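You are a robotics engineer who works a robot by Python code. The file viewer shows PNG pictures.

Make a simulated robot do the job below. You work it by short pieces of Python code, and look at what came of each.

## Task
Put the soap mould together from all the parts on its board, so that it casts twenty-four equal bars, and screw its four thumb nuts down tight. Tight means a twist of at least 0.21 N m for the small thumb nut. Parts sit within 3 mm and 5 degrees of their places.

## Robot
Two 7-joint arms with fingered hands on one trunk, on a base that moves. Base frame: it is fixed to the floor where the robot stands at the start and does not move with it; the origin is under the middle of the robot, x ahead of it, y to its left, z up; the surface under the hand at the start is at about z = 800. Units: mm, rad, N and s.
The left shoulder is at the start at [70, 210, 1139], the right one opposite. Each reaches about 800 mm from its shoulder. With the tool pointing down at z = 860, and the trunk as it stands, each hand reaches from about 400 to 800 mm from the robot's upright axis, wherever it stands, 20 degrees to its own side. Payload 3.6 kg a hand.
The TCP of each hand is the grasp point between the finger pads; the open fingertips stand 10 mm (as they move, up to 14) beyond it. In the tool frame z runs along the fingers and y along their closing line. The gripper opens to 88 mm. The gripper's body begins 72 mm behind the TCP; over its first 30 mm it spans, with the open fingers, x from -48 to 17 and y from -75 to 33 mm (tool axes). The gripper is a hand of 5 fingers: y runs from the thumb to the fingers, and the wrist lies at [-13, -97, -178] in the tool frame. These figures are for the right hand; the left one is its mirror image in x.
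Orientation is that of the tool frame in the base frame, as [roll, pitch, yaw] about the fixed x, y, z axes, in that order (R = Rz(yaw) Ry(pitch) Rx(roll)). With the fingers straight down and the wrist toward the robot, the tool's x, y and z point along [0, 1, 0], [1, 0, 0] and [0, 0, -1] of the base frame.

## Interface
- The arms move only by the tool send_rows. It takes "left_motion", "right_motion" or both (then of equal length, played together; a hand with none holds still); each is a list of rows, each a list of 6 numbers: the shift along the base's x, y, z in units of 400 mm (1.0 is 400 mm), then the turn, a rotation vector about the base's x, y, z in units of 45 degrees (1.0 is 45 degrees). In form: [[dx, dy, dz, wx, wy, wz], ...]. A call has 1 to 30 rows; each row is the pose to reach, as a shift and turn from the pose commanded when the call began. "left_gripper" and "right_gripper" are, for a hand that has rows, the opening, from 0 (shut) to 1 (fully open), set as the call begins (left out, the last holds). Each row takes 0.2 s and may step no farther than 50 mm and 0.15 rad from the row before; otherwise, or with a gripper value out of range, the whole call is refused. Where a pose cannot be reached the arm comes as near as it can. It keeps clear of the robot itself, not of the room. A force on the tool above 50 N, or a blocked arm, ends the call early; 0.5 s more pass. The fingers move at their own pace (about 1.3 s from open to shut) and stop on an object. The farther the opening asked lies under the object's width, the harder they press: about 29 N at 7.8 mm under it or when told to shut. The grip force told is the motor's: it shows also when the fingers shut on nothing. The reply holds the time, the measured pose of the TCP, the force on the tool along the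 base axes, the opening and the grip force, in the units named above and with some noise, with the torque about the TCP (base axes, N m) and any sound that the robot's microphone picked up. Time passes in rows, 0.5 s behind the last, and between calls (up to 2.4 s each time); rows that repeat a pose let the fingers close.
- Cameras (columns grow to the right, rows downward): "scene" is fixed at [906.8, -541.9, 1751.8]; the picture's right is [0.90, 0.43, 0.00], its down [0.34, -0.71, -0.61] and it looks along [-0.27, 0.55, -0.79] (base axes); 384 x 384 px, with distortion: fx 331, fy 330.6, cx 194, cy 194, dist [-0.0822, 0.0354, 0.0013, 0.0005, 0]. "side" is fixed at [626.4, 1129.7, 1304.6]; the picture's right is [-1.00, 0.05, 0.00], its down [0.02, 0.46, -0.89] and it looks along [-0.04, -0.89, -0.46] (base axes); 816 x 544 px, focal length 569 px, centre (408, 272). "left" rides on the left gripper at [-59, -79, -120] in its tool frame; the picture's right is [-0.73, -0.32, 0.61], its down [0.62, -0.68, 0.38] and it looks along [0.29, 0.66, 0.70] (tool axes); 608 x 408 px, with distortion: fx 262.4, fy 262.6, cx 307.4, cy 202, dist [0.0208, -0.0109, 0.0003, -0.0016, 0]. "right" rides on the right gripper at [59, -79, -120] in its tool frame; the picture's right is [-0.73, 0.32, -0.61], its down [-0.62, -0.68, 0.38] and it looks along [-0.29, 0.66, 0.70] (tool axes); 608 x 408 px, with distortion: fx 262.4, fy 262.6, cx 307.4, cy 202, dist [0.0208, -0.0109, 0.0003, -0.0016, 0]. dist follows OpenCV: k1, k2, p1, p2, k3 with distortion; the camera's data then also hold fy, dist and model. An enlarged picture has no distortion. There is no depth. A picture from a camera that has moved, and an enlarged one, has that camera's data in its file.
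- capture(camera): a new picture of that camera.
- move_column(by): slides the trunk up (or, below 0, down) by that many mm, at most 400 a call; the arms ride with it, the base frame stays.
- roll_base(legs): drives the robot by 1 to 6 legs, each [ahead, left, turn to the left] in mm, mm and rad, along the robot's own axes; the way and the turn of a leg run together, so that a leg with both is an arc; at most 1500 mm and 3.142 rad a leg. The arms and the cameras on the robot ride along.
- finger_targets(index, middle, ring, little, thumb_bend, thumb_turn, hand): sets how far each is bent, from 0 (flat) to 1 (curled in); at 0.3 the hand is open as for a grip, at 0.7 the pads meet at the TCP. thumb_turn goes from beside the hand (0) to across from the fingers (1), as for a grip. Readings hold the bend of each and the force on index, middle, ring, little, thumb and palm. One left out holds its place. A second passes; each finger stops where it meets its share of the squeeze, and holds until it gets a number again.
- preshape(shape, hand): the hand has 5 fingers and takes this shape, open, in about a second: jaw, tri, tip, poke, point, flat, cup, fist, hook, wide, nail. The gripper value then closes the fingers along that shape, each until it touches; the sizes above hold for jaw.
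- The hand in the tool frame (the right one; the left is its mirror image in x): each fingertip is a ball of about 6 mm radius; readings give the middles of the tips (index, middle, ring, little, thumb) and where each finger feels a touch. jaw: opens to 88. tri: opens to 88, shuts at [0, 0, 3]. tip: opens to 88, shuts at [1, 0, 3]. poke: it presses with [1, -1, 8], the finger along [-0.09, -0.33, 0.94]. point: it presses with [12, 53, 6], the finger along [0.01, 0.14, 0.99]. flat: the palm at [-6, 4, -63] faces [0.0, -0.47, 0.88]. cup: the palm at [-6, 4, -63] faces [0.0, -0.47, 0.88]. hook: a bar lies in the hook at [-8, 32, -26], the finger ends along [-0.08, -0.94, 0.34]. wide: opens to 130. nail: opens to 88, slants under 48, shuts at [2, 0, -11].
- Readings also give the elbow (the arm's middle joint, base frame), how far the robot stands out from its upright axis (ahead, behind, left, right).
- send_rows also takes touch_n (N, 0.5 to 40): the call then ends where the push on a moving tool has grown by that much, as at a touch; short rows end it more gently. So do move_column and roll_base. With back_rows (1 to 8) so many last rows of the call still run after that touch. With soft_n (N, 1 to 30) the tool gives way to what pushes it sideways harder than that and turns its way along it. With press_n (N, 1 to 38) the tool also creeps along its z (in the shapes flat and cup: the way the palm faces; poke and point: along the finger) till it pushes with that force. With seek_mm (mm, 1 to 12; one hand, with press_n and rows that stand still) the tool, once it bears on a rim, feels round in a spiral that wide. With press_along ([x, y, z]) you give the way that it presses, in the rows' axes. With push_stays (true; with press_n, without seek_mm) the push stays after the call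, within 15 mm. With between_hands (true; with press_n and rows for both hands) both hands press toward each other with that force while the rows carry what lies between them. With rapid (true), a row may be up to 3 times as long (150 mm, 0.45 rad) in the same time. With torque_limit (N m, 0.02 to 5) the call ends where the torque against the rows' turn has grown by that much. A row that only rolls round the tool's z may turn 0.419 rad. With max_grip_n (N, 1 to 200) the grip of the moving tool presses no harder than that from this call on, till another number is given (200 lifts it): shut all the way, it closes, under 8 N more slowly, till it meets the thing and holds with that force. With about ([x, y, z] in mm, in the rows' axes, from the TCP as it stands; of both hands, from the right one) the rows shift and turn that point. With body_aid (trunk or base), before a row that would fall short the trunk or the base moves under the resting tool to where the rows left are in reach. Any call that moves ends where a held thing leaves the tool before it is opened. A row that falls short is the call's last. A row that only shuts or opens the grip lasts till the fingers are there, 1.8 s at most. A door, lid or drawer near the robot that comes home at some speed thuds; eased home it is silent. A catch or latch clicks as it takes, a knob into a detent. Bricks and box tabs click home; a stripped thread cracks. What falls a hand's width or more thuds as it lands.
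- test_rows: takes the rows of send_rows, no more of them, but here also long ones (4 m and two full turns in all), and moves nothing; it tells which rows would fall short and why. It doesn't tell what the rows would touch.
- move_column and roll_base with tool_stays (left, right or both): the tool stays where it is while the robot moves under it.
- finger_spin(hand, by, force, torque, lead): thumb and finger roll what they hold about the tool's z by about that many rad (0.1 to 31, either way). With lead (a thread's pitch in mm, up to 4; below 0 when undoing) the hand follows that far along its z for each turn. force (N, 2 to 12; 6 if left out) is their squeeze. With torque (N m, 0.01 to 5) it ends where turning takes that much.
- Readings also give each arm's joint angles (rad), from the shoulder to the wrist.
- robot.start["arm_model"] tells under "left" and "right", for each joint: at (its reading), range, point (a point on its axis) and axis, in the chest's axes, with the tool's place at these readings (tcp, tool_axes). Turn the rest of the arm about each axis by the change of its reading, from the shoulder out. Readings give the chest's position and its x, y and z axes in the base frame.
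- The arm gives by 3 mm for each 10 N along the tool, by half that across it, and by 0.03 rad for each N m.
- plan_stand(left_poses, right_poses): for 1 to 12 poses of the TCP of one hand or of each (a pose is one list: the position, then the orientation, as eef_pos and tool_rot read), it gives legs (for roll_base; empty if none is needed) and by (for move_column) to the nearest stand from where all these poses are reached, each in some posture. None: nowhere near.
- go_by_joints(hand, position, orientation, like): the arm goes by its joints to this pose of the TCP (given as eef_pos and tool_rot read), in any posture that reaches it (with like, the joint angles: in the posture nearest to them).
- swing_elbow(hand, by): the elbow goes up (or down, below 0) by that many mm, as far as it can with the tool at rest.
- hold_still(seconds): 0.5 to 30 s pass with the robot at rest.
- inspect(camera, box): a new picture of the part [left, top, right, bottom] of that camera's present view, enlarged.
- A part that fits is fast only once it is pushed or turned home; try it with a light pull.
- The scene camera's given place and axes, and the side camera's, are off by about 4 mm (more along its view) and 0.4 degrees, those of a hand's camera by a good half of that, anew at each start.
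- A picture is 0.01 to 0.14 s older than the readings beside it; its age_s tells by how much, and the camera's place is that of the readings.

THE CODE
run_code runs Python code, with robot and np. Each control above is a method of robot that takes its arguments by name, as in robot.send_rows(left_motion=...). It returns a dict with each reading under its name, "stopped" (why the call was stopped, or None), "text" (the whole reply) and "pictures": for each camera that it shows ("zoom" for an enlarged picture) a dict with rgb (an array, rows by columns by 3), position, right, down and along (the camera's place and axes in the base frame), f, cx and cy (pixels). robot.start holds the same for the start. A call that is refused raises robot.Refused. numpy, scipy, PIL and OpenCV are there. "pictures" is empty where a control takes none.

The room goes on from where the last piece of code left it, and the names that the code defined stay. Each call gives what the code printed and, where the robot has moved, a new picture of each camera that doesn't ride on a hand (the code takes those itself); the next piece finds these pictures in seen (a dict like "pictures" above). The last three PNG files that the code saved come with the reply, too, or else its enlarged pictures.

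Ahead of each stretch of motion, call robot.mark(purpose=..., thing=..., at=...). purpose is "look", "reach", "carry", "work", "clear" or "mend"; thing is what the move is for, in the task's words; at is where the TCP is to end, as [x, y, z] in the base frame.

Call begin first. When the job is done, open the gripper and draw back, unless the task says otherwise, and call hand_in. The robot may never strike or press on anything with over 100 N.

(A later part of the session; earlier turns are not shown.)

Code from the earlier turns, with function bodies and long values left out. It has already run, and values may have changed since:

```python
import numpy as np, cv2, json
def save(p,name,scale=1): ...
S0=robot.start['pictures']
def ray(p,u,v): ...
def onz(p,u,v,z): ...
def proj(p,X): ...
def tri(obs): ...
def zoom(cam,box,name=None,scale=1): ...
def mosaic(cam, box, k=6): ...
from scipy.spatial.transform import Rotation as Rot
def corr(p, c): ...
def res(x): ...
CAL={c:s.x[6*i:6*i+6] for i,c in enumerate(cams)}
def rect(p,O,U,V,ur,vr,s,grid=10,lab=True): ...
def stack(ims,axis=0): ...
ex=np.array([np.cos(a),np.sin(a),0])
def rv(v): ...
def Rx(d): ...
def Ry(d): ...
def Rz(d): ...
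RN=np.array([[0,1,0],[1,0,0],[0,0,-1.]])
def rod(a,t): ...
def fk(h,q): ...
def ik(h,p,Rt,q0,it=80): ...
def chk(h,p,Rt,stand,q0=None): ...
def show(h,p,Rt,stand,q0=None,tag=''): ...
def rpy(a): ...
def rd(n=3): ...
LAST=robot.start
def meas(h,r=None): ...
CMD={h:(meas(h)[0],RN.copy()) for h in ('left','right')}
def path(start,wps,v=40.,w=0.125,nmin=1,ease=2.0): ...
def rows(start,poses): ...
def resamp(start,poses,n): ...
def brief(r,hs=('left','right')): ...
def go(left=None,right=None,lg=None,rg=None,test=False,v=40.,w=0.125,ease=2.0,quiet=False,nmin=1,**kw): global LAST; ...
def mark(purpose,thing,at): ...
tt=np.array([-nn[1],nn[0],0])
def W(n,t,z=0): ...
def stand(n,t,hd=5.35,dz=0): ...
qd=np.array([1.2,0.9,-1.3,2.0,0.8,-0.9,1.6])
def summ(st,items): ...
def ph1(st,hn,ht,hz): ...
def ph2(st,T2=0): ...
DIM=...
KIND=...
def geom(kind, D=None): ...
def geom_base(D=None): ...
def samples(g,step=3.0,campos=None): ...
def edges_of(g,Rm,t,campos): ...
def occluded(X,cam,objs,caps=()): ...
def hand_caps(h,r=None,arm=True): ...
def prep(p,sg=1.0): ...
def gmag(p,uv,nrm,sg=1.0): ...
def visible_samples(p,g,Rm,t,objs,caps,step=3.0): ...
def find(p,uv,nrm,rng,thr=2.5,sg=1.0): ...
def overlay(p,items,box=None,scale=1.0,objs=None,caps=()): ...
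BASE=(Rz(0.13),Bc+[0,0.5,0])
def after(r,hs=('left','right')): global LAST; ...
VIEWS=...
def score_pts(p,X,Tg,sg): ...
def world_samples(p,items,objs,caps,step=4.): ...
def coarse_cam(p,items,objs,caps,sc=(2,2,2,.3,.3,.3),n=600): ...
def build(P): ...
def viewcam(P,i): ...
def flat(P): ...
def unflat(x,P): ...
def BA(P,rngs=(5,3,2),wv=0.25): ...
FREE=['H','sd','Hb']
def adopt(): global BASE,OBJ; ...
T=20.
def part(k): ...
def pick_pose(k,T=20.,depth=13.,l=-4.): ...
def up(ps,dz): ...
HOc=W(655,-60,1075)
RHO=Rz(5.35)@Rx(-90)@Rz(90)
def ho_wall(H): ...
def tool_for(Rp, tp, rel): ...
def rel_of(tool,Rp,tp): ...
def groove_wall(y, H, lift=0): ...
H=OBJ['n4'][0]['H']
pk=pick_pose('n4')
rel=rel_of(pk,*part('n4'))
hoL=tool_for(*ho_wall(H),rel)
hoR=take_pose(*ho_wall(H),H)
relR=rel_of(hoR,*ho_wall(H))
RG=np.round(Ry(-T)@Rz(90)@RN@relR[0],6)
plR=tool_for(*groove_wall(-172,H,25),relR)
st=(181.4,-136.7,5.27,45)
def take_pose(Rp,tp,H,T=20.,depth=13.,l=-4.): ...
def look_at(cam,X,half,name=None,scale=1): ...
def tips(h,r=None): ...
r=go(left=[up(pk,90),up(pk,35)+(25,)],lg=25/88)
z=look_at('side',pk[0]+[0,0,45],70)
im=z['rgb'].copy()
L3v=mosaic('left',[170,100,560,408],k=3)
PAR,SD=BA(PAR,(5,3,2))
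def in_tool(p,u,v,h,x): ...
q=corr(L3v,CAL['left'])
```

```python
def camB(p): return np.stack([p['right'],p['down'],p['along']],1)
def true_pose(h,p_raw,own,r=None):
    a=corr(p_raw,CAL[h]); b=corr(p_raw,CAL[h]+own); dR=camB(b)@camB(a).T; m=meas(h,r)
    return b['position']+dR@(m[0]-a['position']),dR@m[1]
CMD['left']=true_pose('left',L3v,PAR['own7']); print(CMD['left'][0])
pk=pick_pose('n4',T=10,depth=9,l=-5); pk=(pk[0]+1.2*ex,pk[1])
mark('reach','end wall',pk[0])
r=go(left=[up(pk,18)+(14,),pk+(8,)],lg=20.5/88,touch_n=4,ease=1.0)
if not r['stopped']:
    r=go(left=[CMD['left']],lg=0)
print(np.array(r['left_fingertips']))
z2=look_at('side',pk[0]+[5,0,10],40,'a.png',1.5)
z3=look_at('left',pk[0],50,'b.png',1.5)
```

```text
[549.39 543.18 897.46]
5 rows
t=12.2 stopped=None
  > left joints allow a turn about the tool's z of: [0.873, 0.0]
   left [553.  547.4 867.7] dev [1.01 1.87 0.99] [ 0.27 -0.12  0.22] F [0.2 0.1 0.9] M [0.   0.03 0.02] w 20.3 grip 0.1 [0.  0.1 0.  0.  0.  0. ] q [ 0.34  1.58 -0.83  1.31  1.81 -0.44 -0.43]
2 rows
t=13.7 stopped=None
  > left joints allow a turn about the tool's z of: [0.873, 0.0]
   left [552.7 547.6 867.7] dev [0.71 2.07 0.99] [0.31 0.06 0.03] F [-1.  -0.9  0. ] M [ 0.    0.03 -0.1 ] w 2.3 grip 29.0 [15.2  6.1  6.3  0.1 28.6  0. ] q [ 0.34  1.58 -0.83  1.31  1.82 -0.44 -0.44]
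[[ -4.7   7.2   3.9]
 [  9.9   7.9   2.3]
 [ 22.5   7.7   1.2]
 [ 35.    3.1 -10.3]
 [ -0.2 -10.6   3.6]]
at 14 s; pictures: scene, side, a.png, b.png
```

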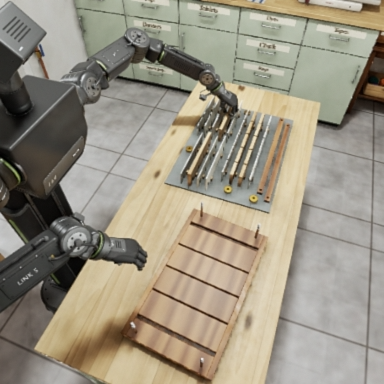

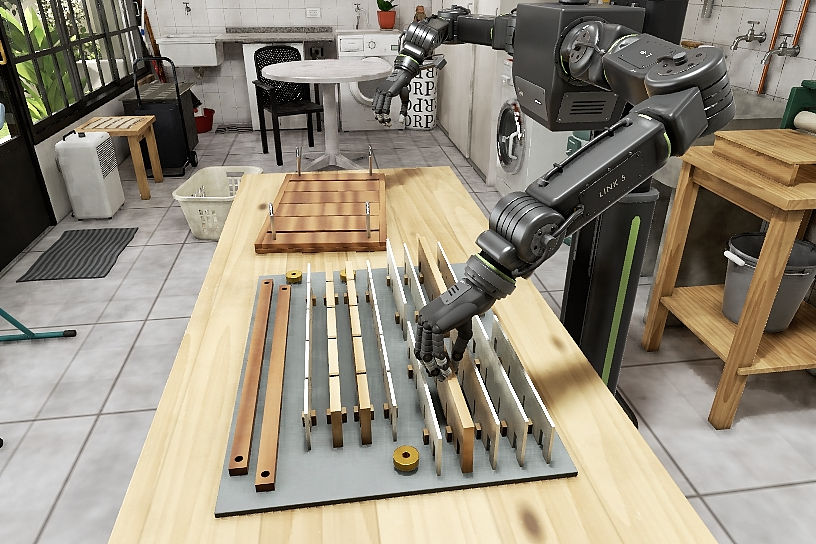

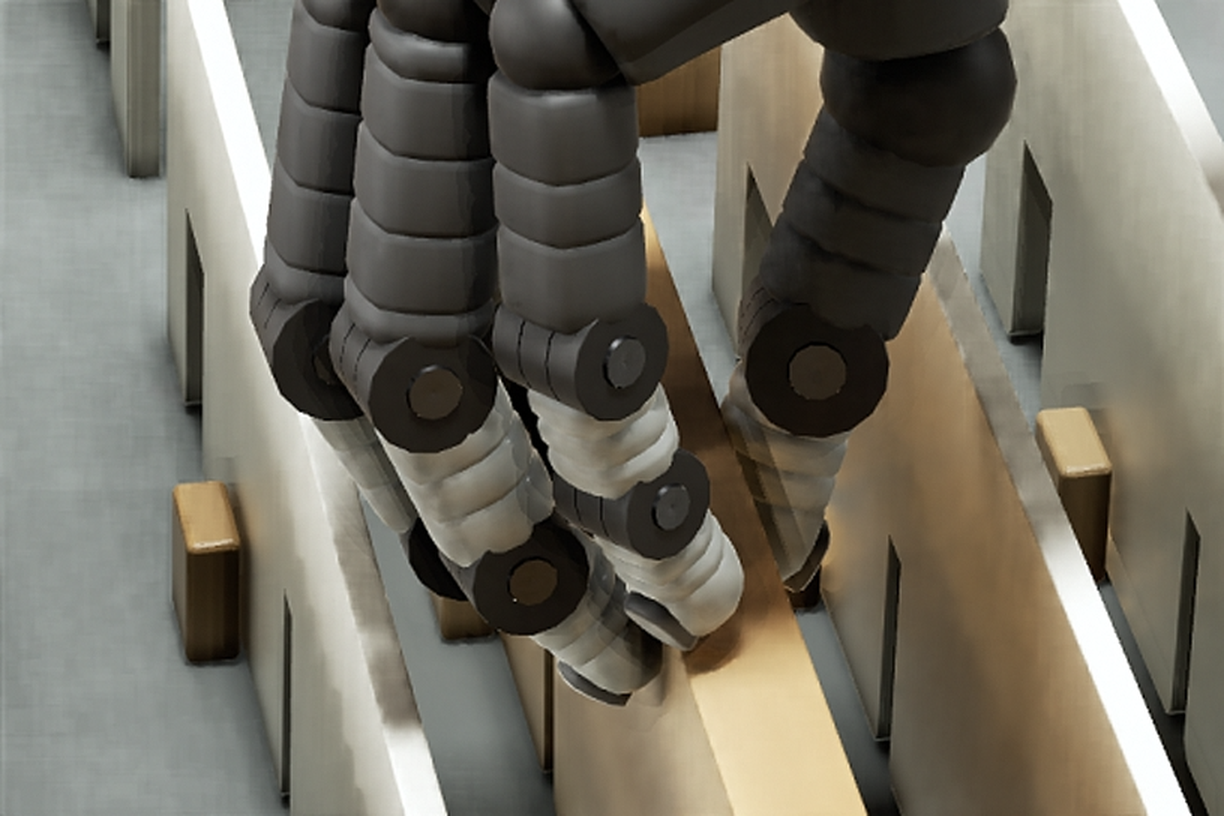

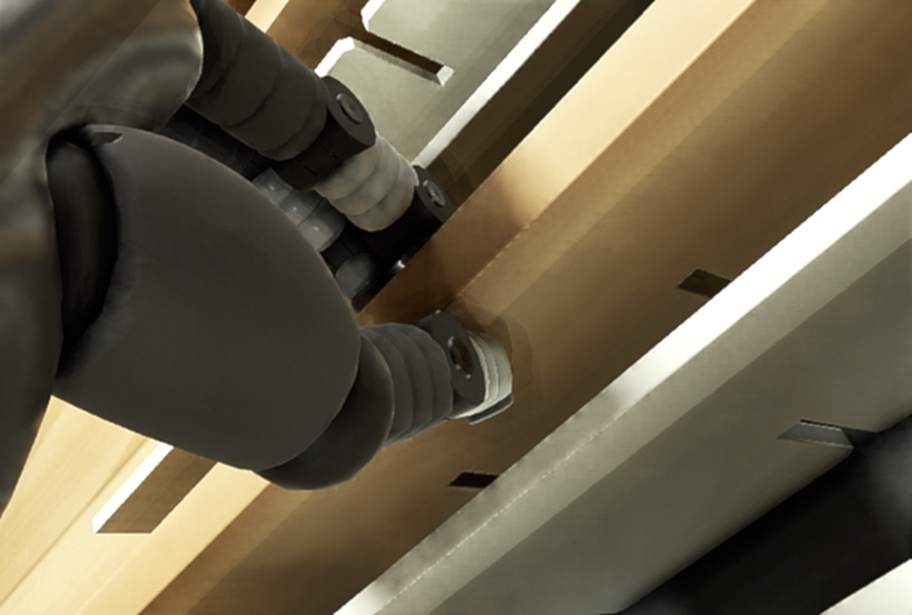

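```python
for V in VIEWS: V.setdefault('has',list(KIND)+['base'])
def pose_add(ps,d):  # d: shift mm, turn deg (base axes) about the part's origin
    return rv(np.radians(d[3:]))@ps[0],ps[1]+d[:3]
def getview(cam,X=None,k=None,box=None,margin=14):
    if box is None:
        p0=corr(S0[cam],CAL[cam]); uv=proj(p0,X); Hh,Ww=p0['rgb'].shape[:2]
        box=[max(0,uv[:,0].min()-margin/3),max(0,uv[:,1].min()-margin/3),min(Ww,uv[:,0].max()+margin/3),min(Hh,uv[:,1].max()+margin/3)]
    p=mosaic(cam,box,k); prep(p)
    caps=hand_caps(cam,None,False)+hand_caps('left' if cam=='right' else 'right') if cam in('left','right') else hand_caps('left')+hand_caps('right')
    return dict(p=p,cam=cam,caps=caps,own=np.zeros(6))
def corners(g,ps): return np.array([[x*g['L']/2,y*g['t']/2,z] for x in(-1,1) for y in(-1,1) for z in(0,-g['H'])])@ps[0].T+ps[1]
def views_for(g,ps,hand,fixed=('scene','side'),kh=2.5):
    Vs=[getview(hand,box=[0,0,608,408],k=kh)] if hand else []
    for c in fixed: Vs.append(getview(c,corners(g,ps),k=6))
    return Vs
def vc(V,own=None): return corr(V['p'],CAL[V['cam']]+(V['own'] if own is None else own))
def fit(g,ps,Vs,static,sc=(1.5,1.5,1.5,1.5,1.5,1.5),pivot=None,coarse=True,rngs=(5,3,2,2),show=True,ref=None,verbose=True):
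    static=list(static); ref=static if ref is None else list(ref); rng=np.random.default_rng(1); sc=np.array(sc,float)
    pivot=ps[1].copy() if pivot is None else np.array(pivot,float)
    def padd(ps,d): Rr=rv(np.radians(d[3:])); return Rr@ps[0],pivot+Rr@(ps[1]-pivot)+d[:3]
    if coarse:
        for V in Vs:
            if V['cam'] in('left','right') and ref:
                try: V['own']=coarse_cam(vc(V,np.zeros(6)),ref,static+[(g,)+ps],V['caps'],sc=(.8,.8,.8,.15,.15,.15),n=400)
                except Exception as e: print('no ref',e)
        pcs=[vc(V) for V in Vs]; SM=[]
        for V,p in zip(Vs,pcs):
            X,Tg=world_samples(p,[(g,)+ps],static+[(g,)+ps],V['caps'],5.); SM.append((X,Tg))
        mu=np.zeros(6); C=np.eye(6)
        for sg in (5.,4.,3.,3.,2.,2.,1.5,1.,1.):
            for V,p in zip(Vs,pcs): prep(V['p'],sg); p['g%.1f'%sg]=V['p']['g%.1f'%sg]
            Z=rng.multivariate_normal(mu,C,300); Z[0]=mu; f=[]
            for z in Z:
                d=z*sc; Rr=rv(np.radians(d[3:])); f.append(sum(np.sqrt(score_pts(p,(X-pivot)@Rr.T+pivot+d[:3],Tg@Rr.T,sg)).mean() for p,(X,Tg) in zip(pcs,SM) if len(X)>10)-0.004*z@z)
            el=Z[np.argsort(-np.array(f))[:25]]; mu=el.mean(0); C=0.8*np.cov(el.T)+0.2*C
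        ps=padd(ps,mu*sc)
    hv=[i for i,V in enumerate(Vs) if V['cam'] in('left','right')]
    for rg in rngs:
        M=[]; ol=static+[(g,)+ps]
        for i,V in enumerate(Vs):
            p=vc(V)
            for j,(gg,Rm,t) in enumerate([(g,)+ps]+(ref if i in hv else [])):
                ie,s,Xl,uv,nr=visible_samples(p,gg,Rm,t,ol,V['caps'],2.5 if j==0 or 'cyl' in gg else 5.)
                if len(ie)<3: continue
                q,ok,gm=find(p,uv,nr,rg)
                if ok.sum(): M.append((i,j==0,Xl[ok]@Rm.T+t,q[ok],nr[ok],len(ok)))
        def res(x):
            Rr=rv(np.radians(x[3:6])); pc=[vc(V,V['own']+x[6+6*hv.index(i):12+6*hv.index(i)]) if i in hv else vc(V) for i,V in enumerate(Vs)]
            r=[((proj(pc[i],(X-pivot)@Rr.T+pivot+x[:3] if mv else X)-q)*nr).sum(1) for i,mv,X,q,nr,_ in M]
            pr=[x[:6]/sc/3]+[(Vs[i]['own']+x[6+6*n:12+6*n])/[.8,.8,.8,.14,.14,.14] for n,i in enumerate(hv)]
            return r,np.concatenate(pr)
        x=np.zeros(6+6*len(hv))
        for it in range(3):
            r,pr=res(x); r=np.concatenate(r); w=0.3/np.sqrt(1+(r/0.7)**2); f0=np.r_[r*w,pr]; J=np.zeros((len(f0),len(x)))
            for j in range(len(x)):
                y=x.copy(); y[j]+=0.01; r2,pr2=res(y); J[:,j]=(np.r_[np.concatenate(r2)*w,pr2]-f0)/0.01
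            Hs=J.T@J; x=x-np.linalg.solve(Hs,J.T@f0)
        r,pr=res(x); ps=padd(ps,x[:6])
        for n,i in enumerate(hv): Vs[i]['own']=Vs[i]['own']+x[6+6*n:12+6*n]
    if verbose:
        print('fit:',[(Vs[m[0]]['cam'],len(ri),m[5],round(float(np.median(np.abs(ri))),2)) for m,ri in zip(M,r) if m[1]],'sd',np.sqrt(np.diag(np.linalg.inv(Hs)))[:6],'own',[Vs[i]['own'] for i in hv])
    if show:
        ims=[]
        for V in Vs:
            p=vc(V); ol=static+[(g,)+ps]; im=overlay(p,[(g,)+ps]+ref,None,min(1.6,(1200 if V['cam'] in('left','right') else 800)/max(p['rgb'].shape[:2])),ol,V['caps']); ims.append(im)
        if hv: save(ims[0],'a.png')
        if len(ims)>len(hv): save(stack(ims[len(hv):],1),'b.png')
    return ps
def held_pose(h,rel,tool=None):
    p,Rm=tool or meas(h); return Rm@rel[0],p+Rm@rel[1]
def diff(ps,ref): return np.r_[ref[0].T@(ps[1]-ref[1]),np.degrees(Rot.from_matrix(ref[0].T@ps[0]).as_rotvec())]
ST=dict(OBJ); g=ST.pop('n4')[0]
rel=rel_of(meas('left'),*part('n4'))
mark('carry','end wall',up(pk,85)[0])
r=go(left=[up(pk,20)+(12,),up(pk,85)],ease=1.5); print(np.array(r['left_fingertips']))
ps0=held_pose('left',rel); Vs=views_for(g,ps0,'left')
ps=fit(g,ps0,Vs,ST.values(),pivot=meas('left')[0],sc=(1.5,1.5,1.5,2,2,3)); print(diff(ps,ps0))
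```

```text
5 rows
t=15.4 stopped=None
  > left joints allow a turn about the tool's z of: [0.873, 0.0]
   left [552.8 548.4 952.4] dev [0.81 2.87 0.69] [ 0.26 -0.06  0.35] F [ 0.  -0.2 -2.2] M [-0.02  0.01  0.01] w 1.7 grip 29.0 [18.9  5.9  3.3  0.1 28.3  0. ] q [ 0.4   1.73 -0.76  1.4   1.85 -0.58 -0.39]
[[ -5.3   8.2   3.7]
 [  9.2   6.7   2.8]
 [ 22.6   4.7  -1.9]
 [ 35.    3.1 -10.3]
 [ -2.9  -9.9   2.1]]
fit: [('left', 438, 446, 0.23), ('scene', 346, 347, 0.49), ('side', 447, 456, 0.21)] sd [0.07 0.12 0.1  0.04 0.08 0.03] own [array([-0.01, -0.36,  0.81,  0.05, -0.08,  0.12])]
[-2.28 -2.34  1.36  0.53 -3.75 11.24]
at 15 s; pictures: scene, side, a.png, b.png
```

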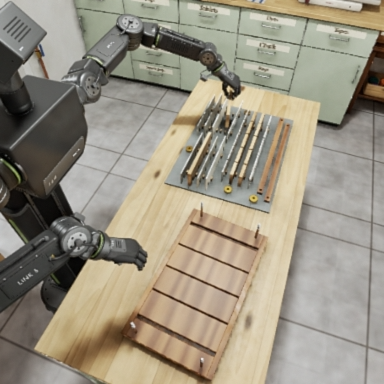

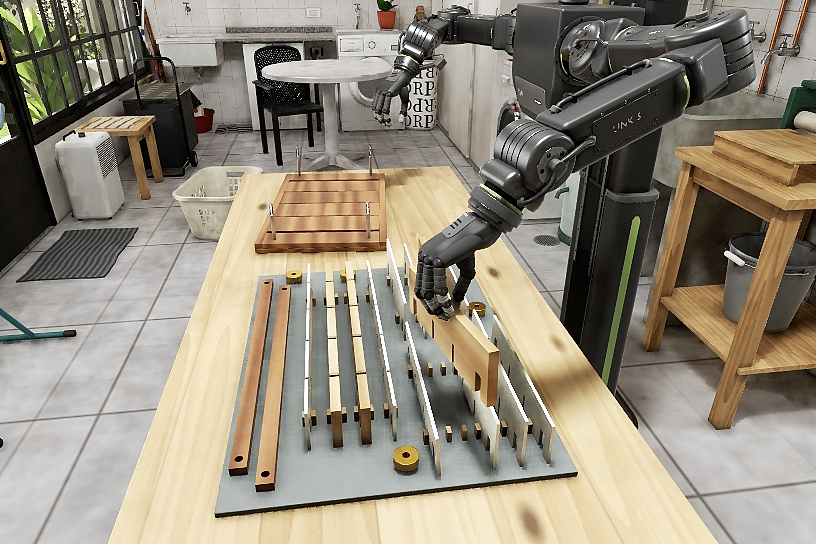

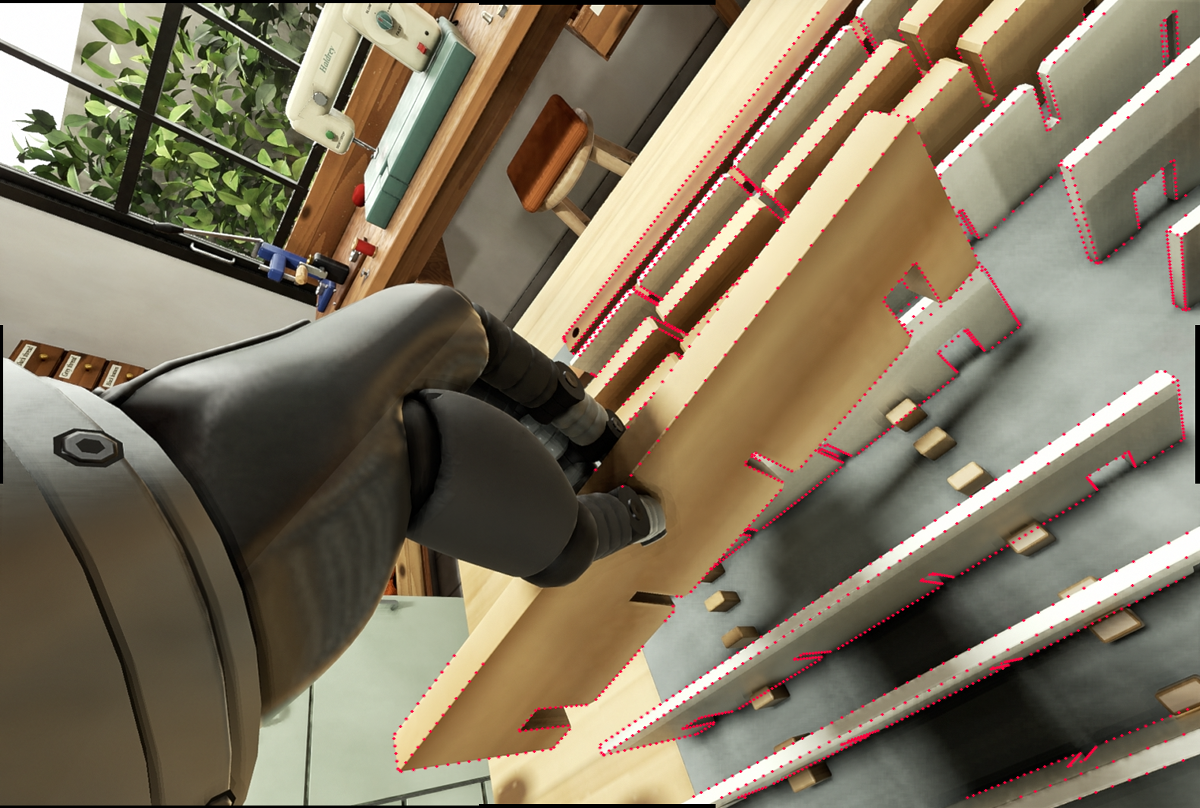

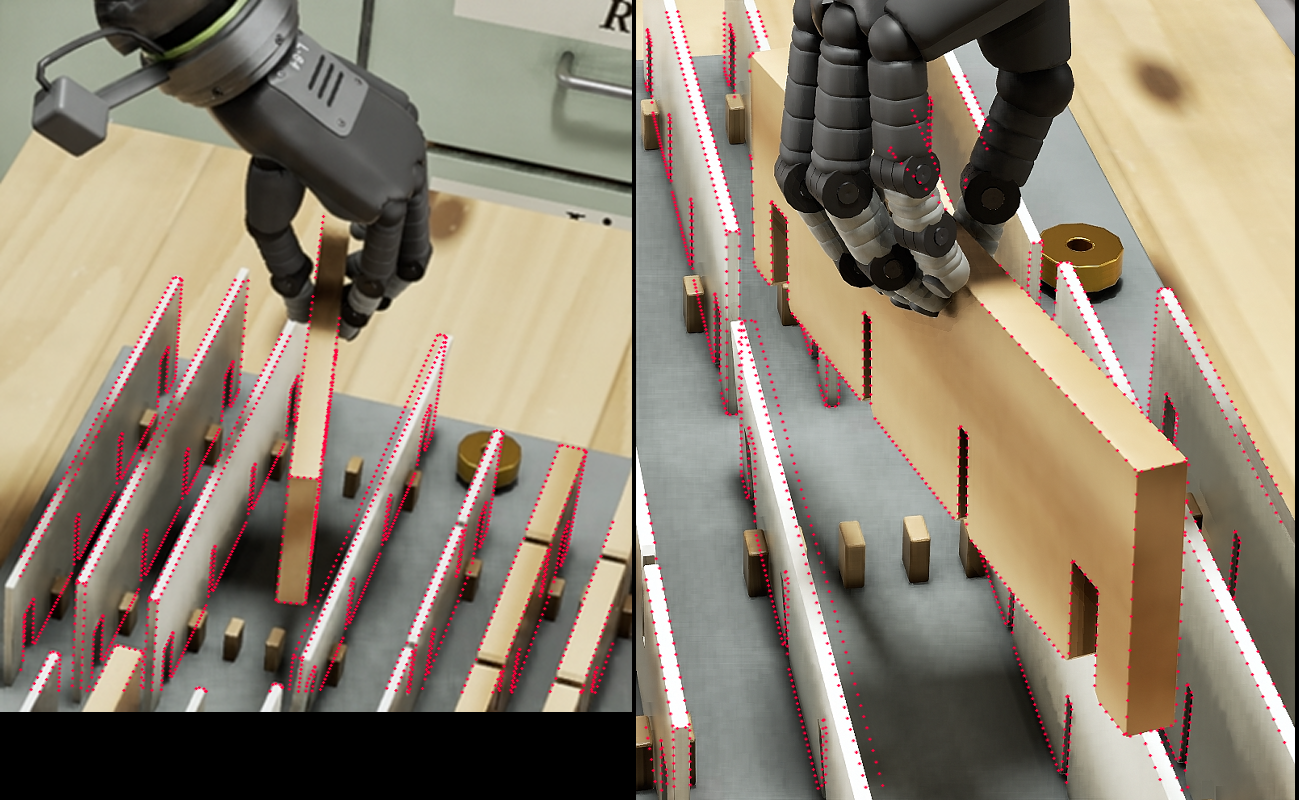

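```python
HELD=dict(k='n4',g=g,h='left'); tp_=true_pose('left',Vs[0]['p'],Vs[0]['own']); rel=rel_of(tp_,*ps); HELD['rel']=rel
print('rel',rel[1],np.degrees(Rot.from_matrix(rel[0]@rel_of(pick_pose('n4',T=0),*part('n4'))[0].T).as_rotvec()))
for k in ('n3','n5'):
    gk=ST[k][0]; V2=[Vs[0]]+views_for(gk,ST[k][1:],None)
    p2=fit(gk,ST[k][1:],V2,[v for kk,v in ST.items() if kk!=k]+[(g,)+ps],pivot=ST[k][2]-[0,0,50],sc=(1,1,.3,3,.3,.5),ref=[ST[kk] for kk in ('L1','L2','f4','n2','n1')])
    print(k,diff(p2,ST[k][1:])); ST[k]=(gk,)+p2
```

```text
rel [ 2.28 -0.74 -9.32] [  1.56  -6.64 -11.22]
fit: [('left', 514, 535, 0.28), ('scene', 443, 489, 0.27), ('side', 263, 288, 0.29)] sd [0.05 0.18 0.21 0.13 0.09 0.04] own [array([-0.18, -0.3 ,  0.89,  0.06, -0.03,  0.12])]
n3 [ 0.29  0.04  0.17 -0.1   0.04 -0.  ]
fit: [('left', 207, 276, 0.51), ('scene', 457, 585, 0.69), ('side', 368, 585, 0.29)] sd [0.06 0.21 0.28 0.2  0.1  0.04] own [array([-0.07, -0.19,  0.91,  0.07, -0.05,  0.09])]
n5 [-0.32  0.56  0.39  0.05 -0.16 -0.03]
at 15 s; pictures: a.png, b.png
```

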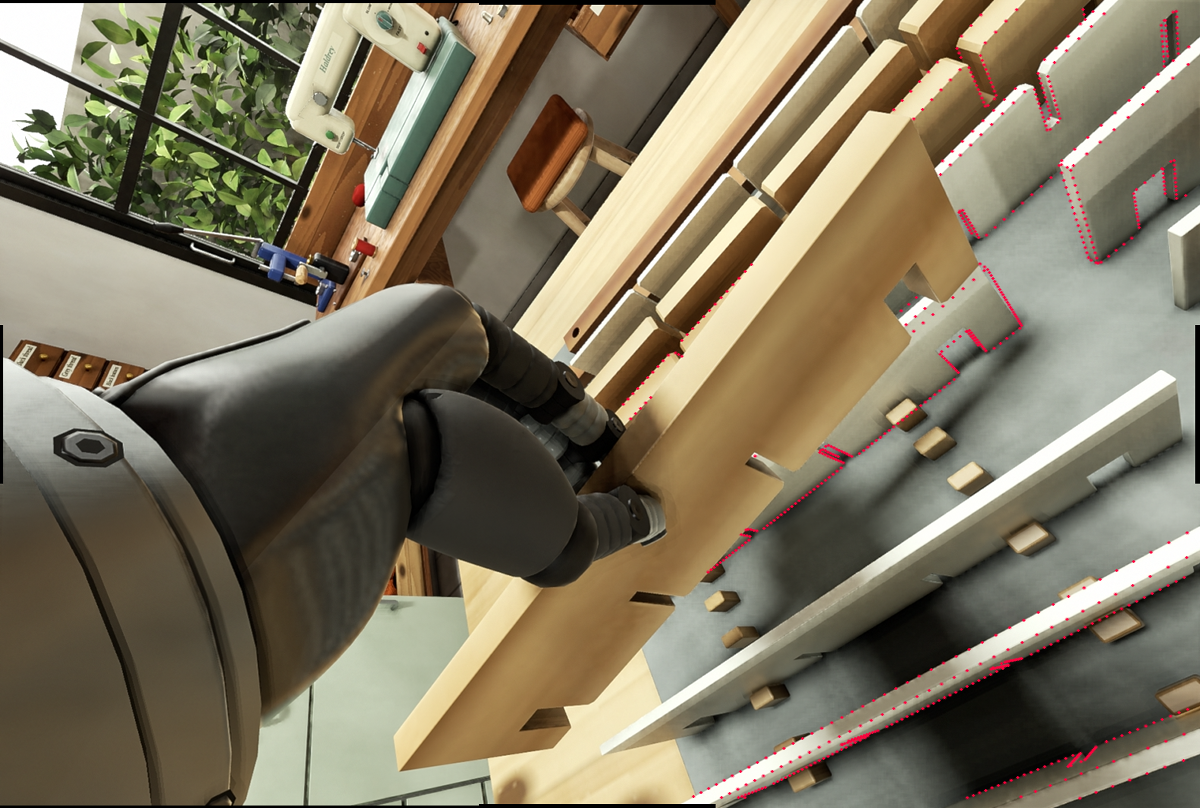

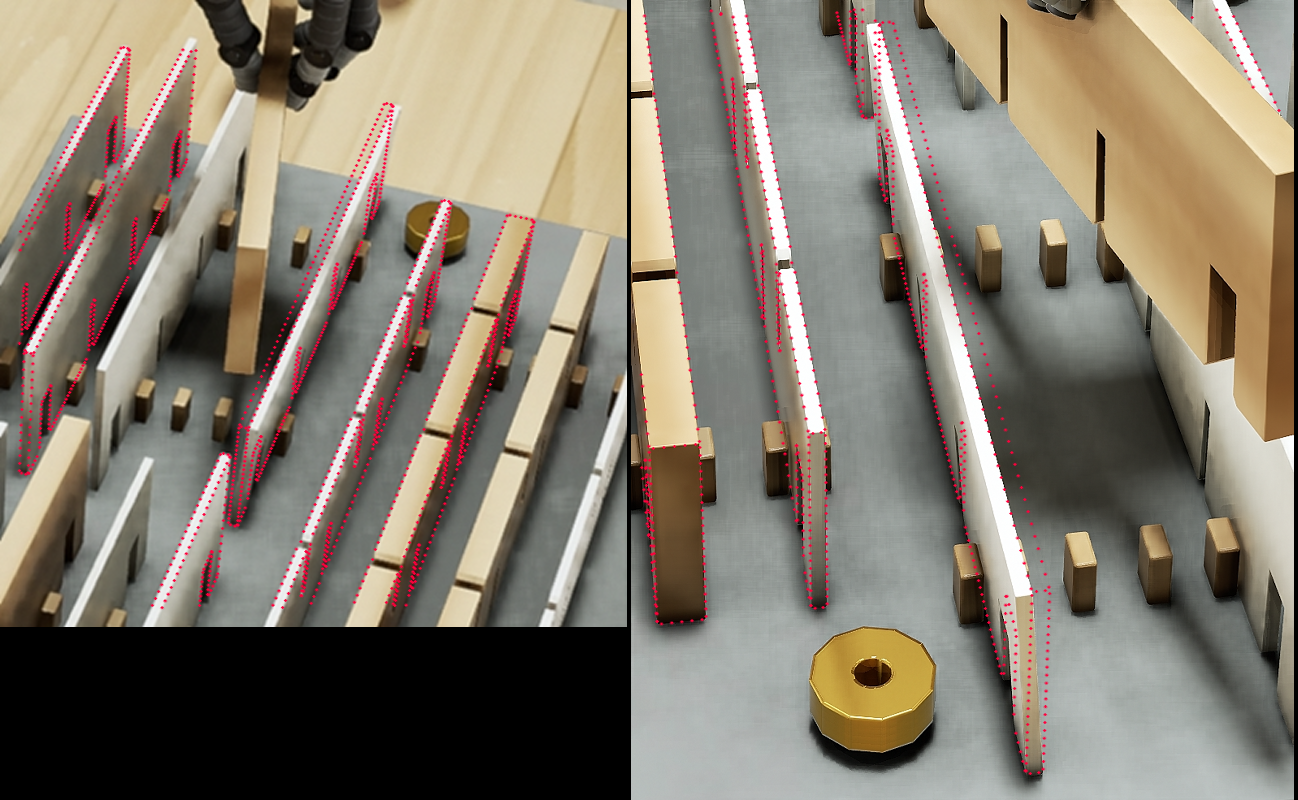

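```python
YAW=11.
def pick_pose(k,T=10.,depth=10.,l=-5.,yaw=YAW,off=0.,ps=None):
    Rp,tp=ps or ST[k][1:]
    return tp+Rp@[l,-off,-depth],Rp@Rz(-90)@Rx(T)@RN@Rz(yaw)
def take_pose(Rp,tp,H,T=18.,depth=14.,l=-4.,yaw=YAW):
    return tp+Rp@[l,0,-H+depth],Rp@RHO.T@Rz(5.35)@Rx(90-T)@RN@Rz(-yaw)
def midpose(a,b,s,sr=None,dz=0):
    sr=s if sr is None else sr
    return a[0]+(b[0]-a[0])*s+[0,0,dz],rv(Rot.from_matrix(b[1]@a[1].T).as_rotvec()*sr)@a[1]
def lowest(h,wps,g,rel):
    return np.array([corners(g,held_pose(h,rel,p))[:,2].min() for p in path(CMD[h],wps)]).round(0)
CMD['left']=tp_
H=g['H']; hoL=tool_for(*ho_wall(H),rel); hoR=take_pose(*ho_wall(H),H); preR=(hoR[0]-45*tt,hoR[1])
wl=[midpose(CMD['left'],hoL,0.3,0.2,55),hoL]; print(lowest('left',wl,g,rel))
wr=[(preR[0]-60*tt,midpose(CMD['right'],preR,0.8)[1]),preR]
r=go(left=wl,right=wr,test=True)
if 'every row' in r['text']:
    mark('carry','end wall',hoL[0])
    r=go(left=wl,right=wr); print(np.array(r['left_fingertips']))
    ps0=held_pose('left',rel); Vs=views_for(g,ps0,'left')
    ps=fit(g,ps0,Vs,ST.values(),pivot=meas('left')[0],ref=[]); print(diff(ps,ps0),diff(ps,ho_wall(H)))
    save(robot.capture(camera='right')['pictures']['right'],'c.png',1.6)
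```

```text
[893. 913. 924. 935. 946. 952. 948. 941. 936. 932. 930. 930. 931. 935.
 940. 947. 954. 956.]
18 rows; every row is in reach
left fingertips at the last pose, as now bent (base frame): [[663.0, 20.0, 1083.0], [664.0, 23.0, 1069.0], [663.0, 28.0, 1055.0], [663.0, 39.0, 1044.0], [645.0, 20.0, 1077.0]]
right fingertips at the last pose, as now bent (base frame): [[682.0, -55.0, 1087.0], [685.0, -59.0, 1074.0], [690.0, -66.0, 1062.0], [694.0, -79.0, 1053.0], [642.0, -64.0, 1074.0]]
18 rows
t=20.4 stopped=None
  > left joints allow a turn about the tool's z of: [1.745, 0.0]
  > right joints allow a turn about the tool's z of: [2.967, -6.283]
   left [ 654.6   24.  1076. ] dev [-1.53 -1.48 -0.32] [-0.22  0.11  0.11] F [ 0.5  0.1 -1.3] M [ 0.03 -0.01  0.04] w 1.1 grip 28.9 [18.1  7.6  4.1  0.1 29.9  0. ] q [ 0.48  1.11 -0.7   2.12  2.4  -0.12  0.09]
   right [ 662.6  -63.  1079.2] dev [-1.17  0.08  0.2 ] [ 0.14  0.07 -0.24] F [ 0.6 -0.4  0.4] M [-0.02  0.   -0.02] w 31.5 grip 0.1 [0.  0.  0.  0.  0.1 0. ] q [ 0.91  0.79 -1.08  2.15  0.51 -0.46  1.89]
[[ -6.1   7.6   3.6]
 [ 10.6   8.7   3.4]
 [ 23.5   6.7   0.3]
 [ 35.    3.1 -10.3]
 [  0.5 -10.4   2.2]]
fit: [('left', 343, 436, 0.37), ('scene', 391, 397, 0.47), ('side', 420, 420, 0.54)] sd [0.09 0.25 0.19 0.14 0.05 0.11] own [array([ 1.08, -0.31,  1.16,  0.15,  0.14,  0.09])]
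[ 1.35 -0.63 -1.46  2.01 -0.57 -6.1 ] [ 1.7   1.05 -2.8   1.89 -0.37 -5.98]
at 20 s; pictures: scene, side, a.png, b.png, c.png
```

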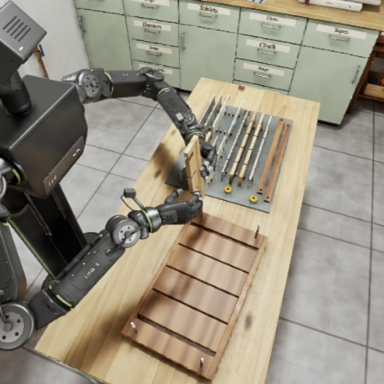

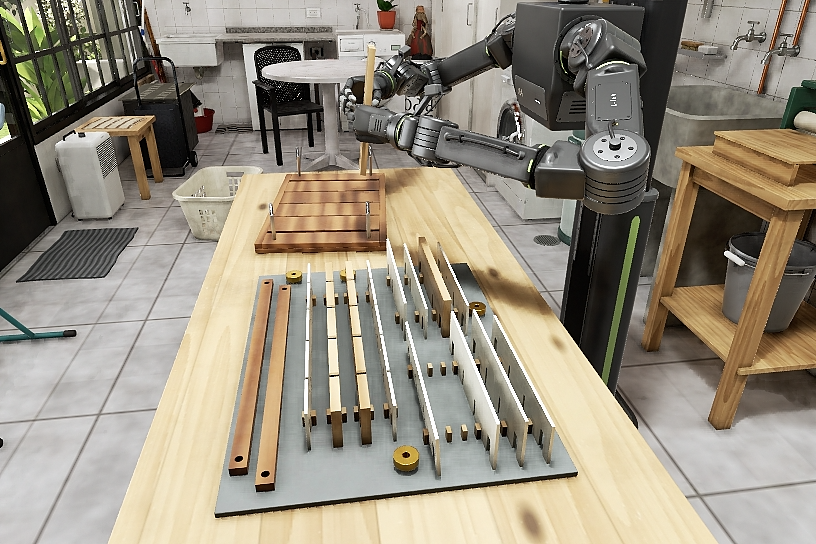

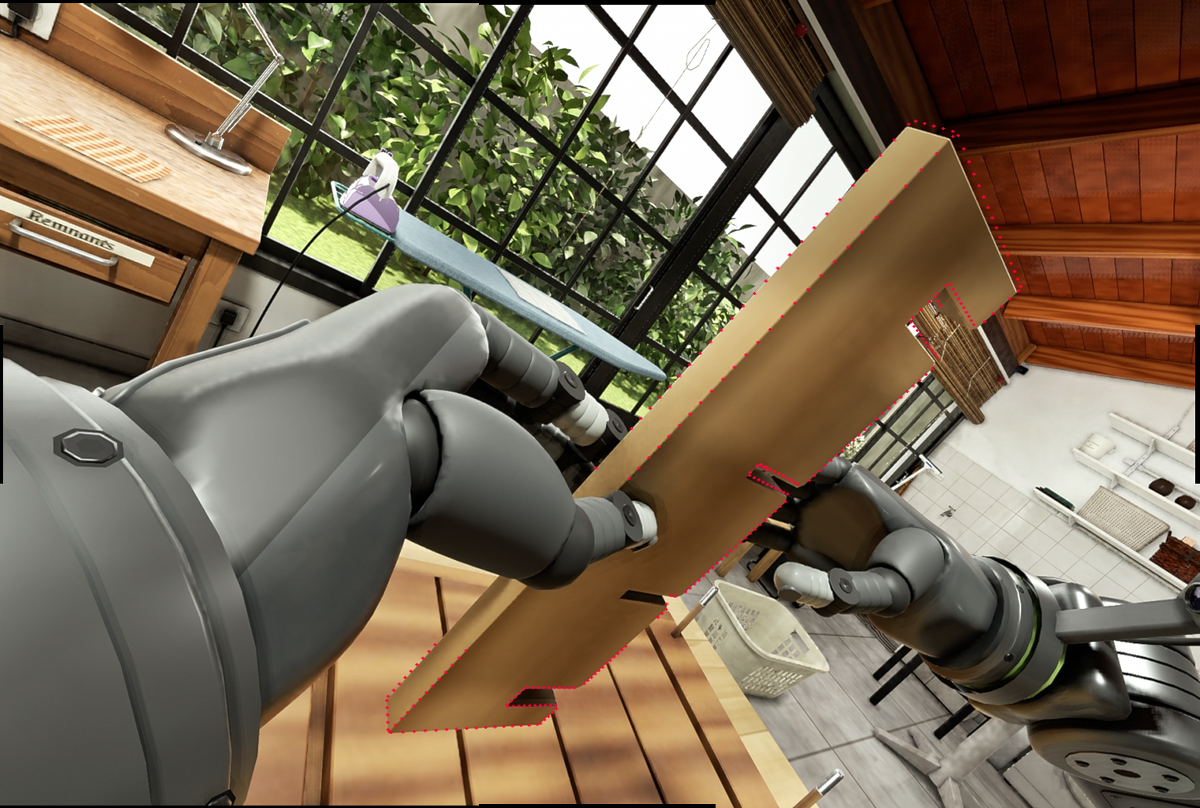

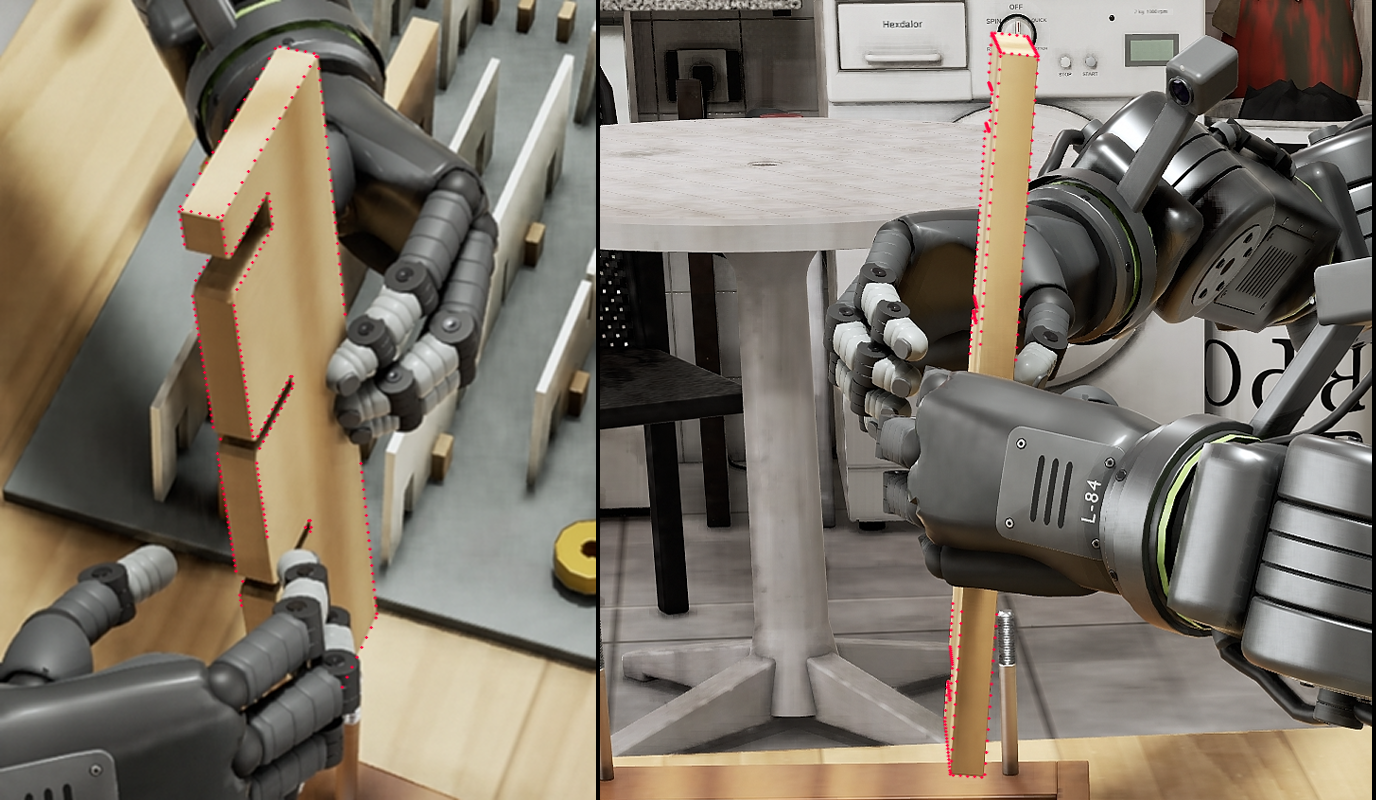

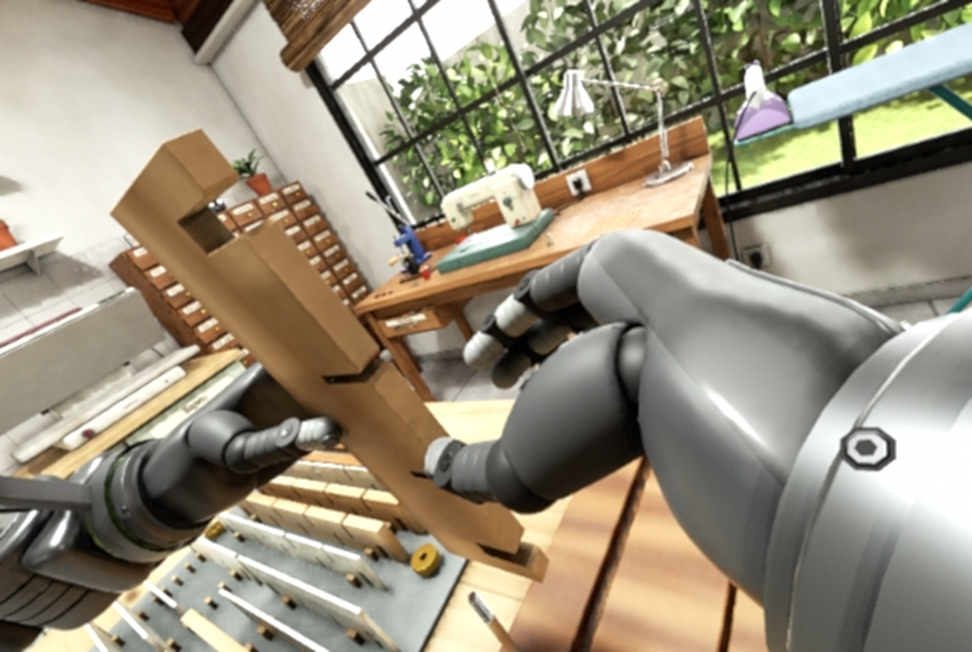

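```python
Vs=Vs[:3]+[getview('right',box=[0,0,608,408],k=2.5)]
for V in Vs: V['own']=np.zeros(6)
ps=fit(g,ps,Vs,[OBJ[k] for k in OBJ if k not in('n4','n5')],pivot=meas('left')[0],sc=(1,1,1,.5,.5,.5),rngs=(10,8,5,3,2)); print(diff(ps,ho_wall(H)))
EXTRA={}
_build0=build
def build(P):
    ob=_build0(P); D=dict(DIM); D.update(zip(FREE,P['dim']))
    for k,(kd,R0) in EXTRA.items():
        if 'x_'+k in P: ob[k]=(geom(kd,D),rv(np.radians(P['x_'+k][3:]))@R0,P['x_'+k][:3])
    return ob
def add_set(Vs,name,kind,ps,has):
    EXTRA[name]=(kind,ps[0]); PAR['x_'+name]=np.r_[ps[1],0,0,0]
    for V in Vs:
        VIEWS.append(dict(p=V['p'],cam=V['cam'],caps=V['caps'],has=[name]+(has if V['cam'] in('left','right') else [])))
        if V['cam'] in('left','right'): PAR['own%d'%(len(VIEWS)-1)]=V['own'].copy()
add_set(Vs,'h1','end',ps,[k for k in KIND if k not in('n4','n5')]+['base'])
PAR,SD=BA(PAR,(5,3,2)); adopt(); print([PAR[k] for k in PAR if k.startswith('own')])
ps=OBJ['h1'][1:]
for i,nm in ((8,'a.png'),(11,'b.png')): save(overlay(viewcam(PAR,i),[OBJ[k] for k in VIEWS[i]['has']],None,0.8,caps=VIEWS[i]['caps']),nm)
```

```text
fit: [('left', 427, 438, 0.32), ('scene', 392, 398, 0.34), ('side', 416, 420, 0.84), ('right', 452, 470, 0.56)] sd [0.08 0.19 0.21 0.08 0.04 0.08] own [array([ 1.61, -1.02,  0.11,  0.1 ,  0.03,  0.1 ]), array([-0.21, -0.3 ,  0.77,  0.09, -0.03, -0.13])]
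[ 2.06  1.07 -2.65  1.92 -0.42 -5.95]
5 22716 med 0.33 prior 19.2 72
3 22511 med 0.32 prior 19.1 72
2 22145 med 0.31 prior 19.1 72
cal_scene [-1.51  3.19 -0.74  0.66  0.42 -0.11] [1.41 1.01 0.68 0.04 0.05 0.05]
cal_side [-0.24  1.68 -1.65 -0.2  -0.11 -0.16] [1.63 0.64 0.65 0.02 0.06 0.04]
cal_left [ 0.03  1.31 -0.18 -0.07 -0.25 -0.05] [0.74 0.86 0.93 0.07 0.07 0.07]
cal_right [ 1.35 -0.53  2.34 -0.22  0.01  0.07] [0.8  0.81 0.93 0.07 0.07 0.07]
base [ 756.8  -166.76  823.02    0.16] [1.13 0.58 0.58 0.06]
bz [807.15] [0.58]
dim [55.4  28.35 11.39] [0.12 0.19 0.17]
[array([-0.17, -0.57,  0.25, -0.01, -0.07, -0.03]), array([ 0.31, -0.11,  0.26, -0.04, -0.07,  0.07]), array([-0.5 , -0.03, -0.46,  0.03, -0.01,  0.05]), array([-0.69,  1.13, -0.34, -0.02, -0.01, -0.  ]), array([-0.09,  0.35,  0.25, -0.08,  0.07, -0.01]), array([ 0.49,  0.01,  0.09, -0.03,  0.04, -0.03]), array([ 0.36, -0.41, -0.02,  0.04, -0.01,  0.06]), array([ 0.44, -0.28,  0.24,  0.04,  0.01, -0.1 ])]
at 20 s; pictures: a.png, b.png
```

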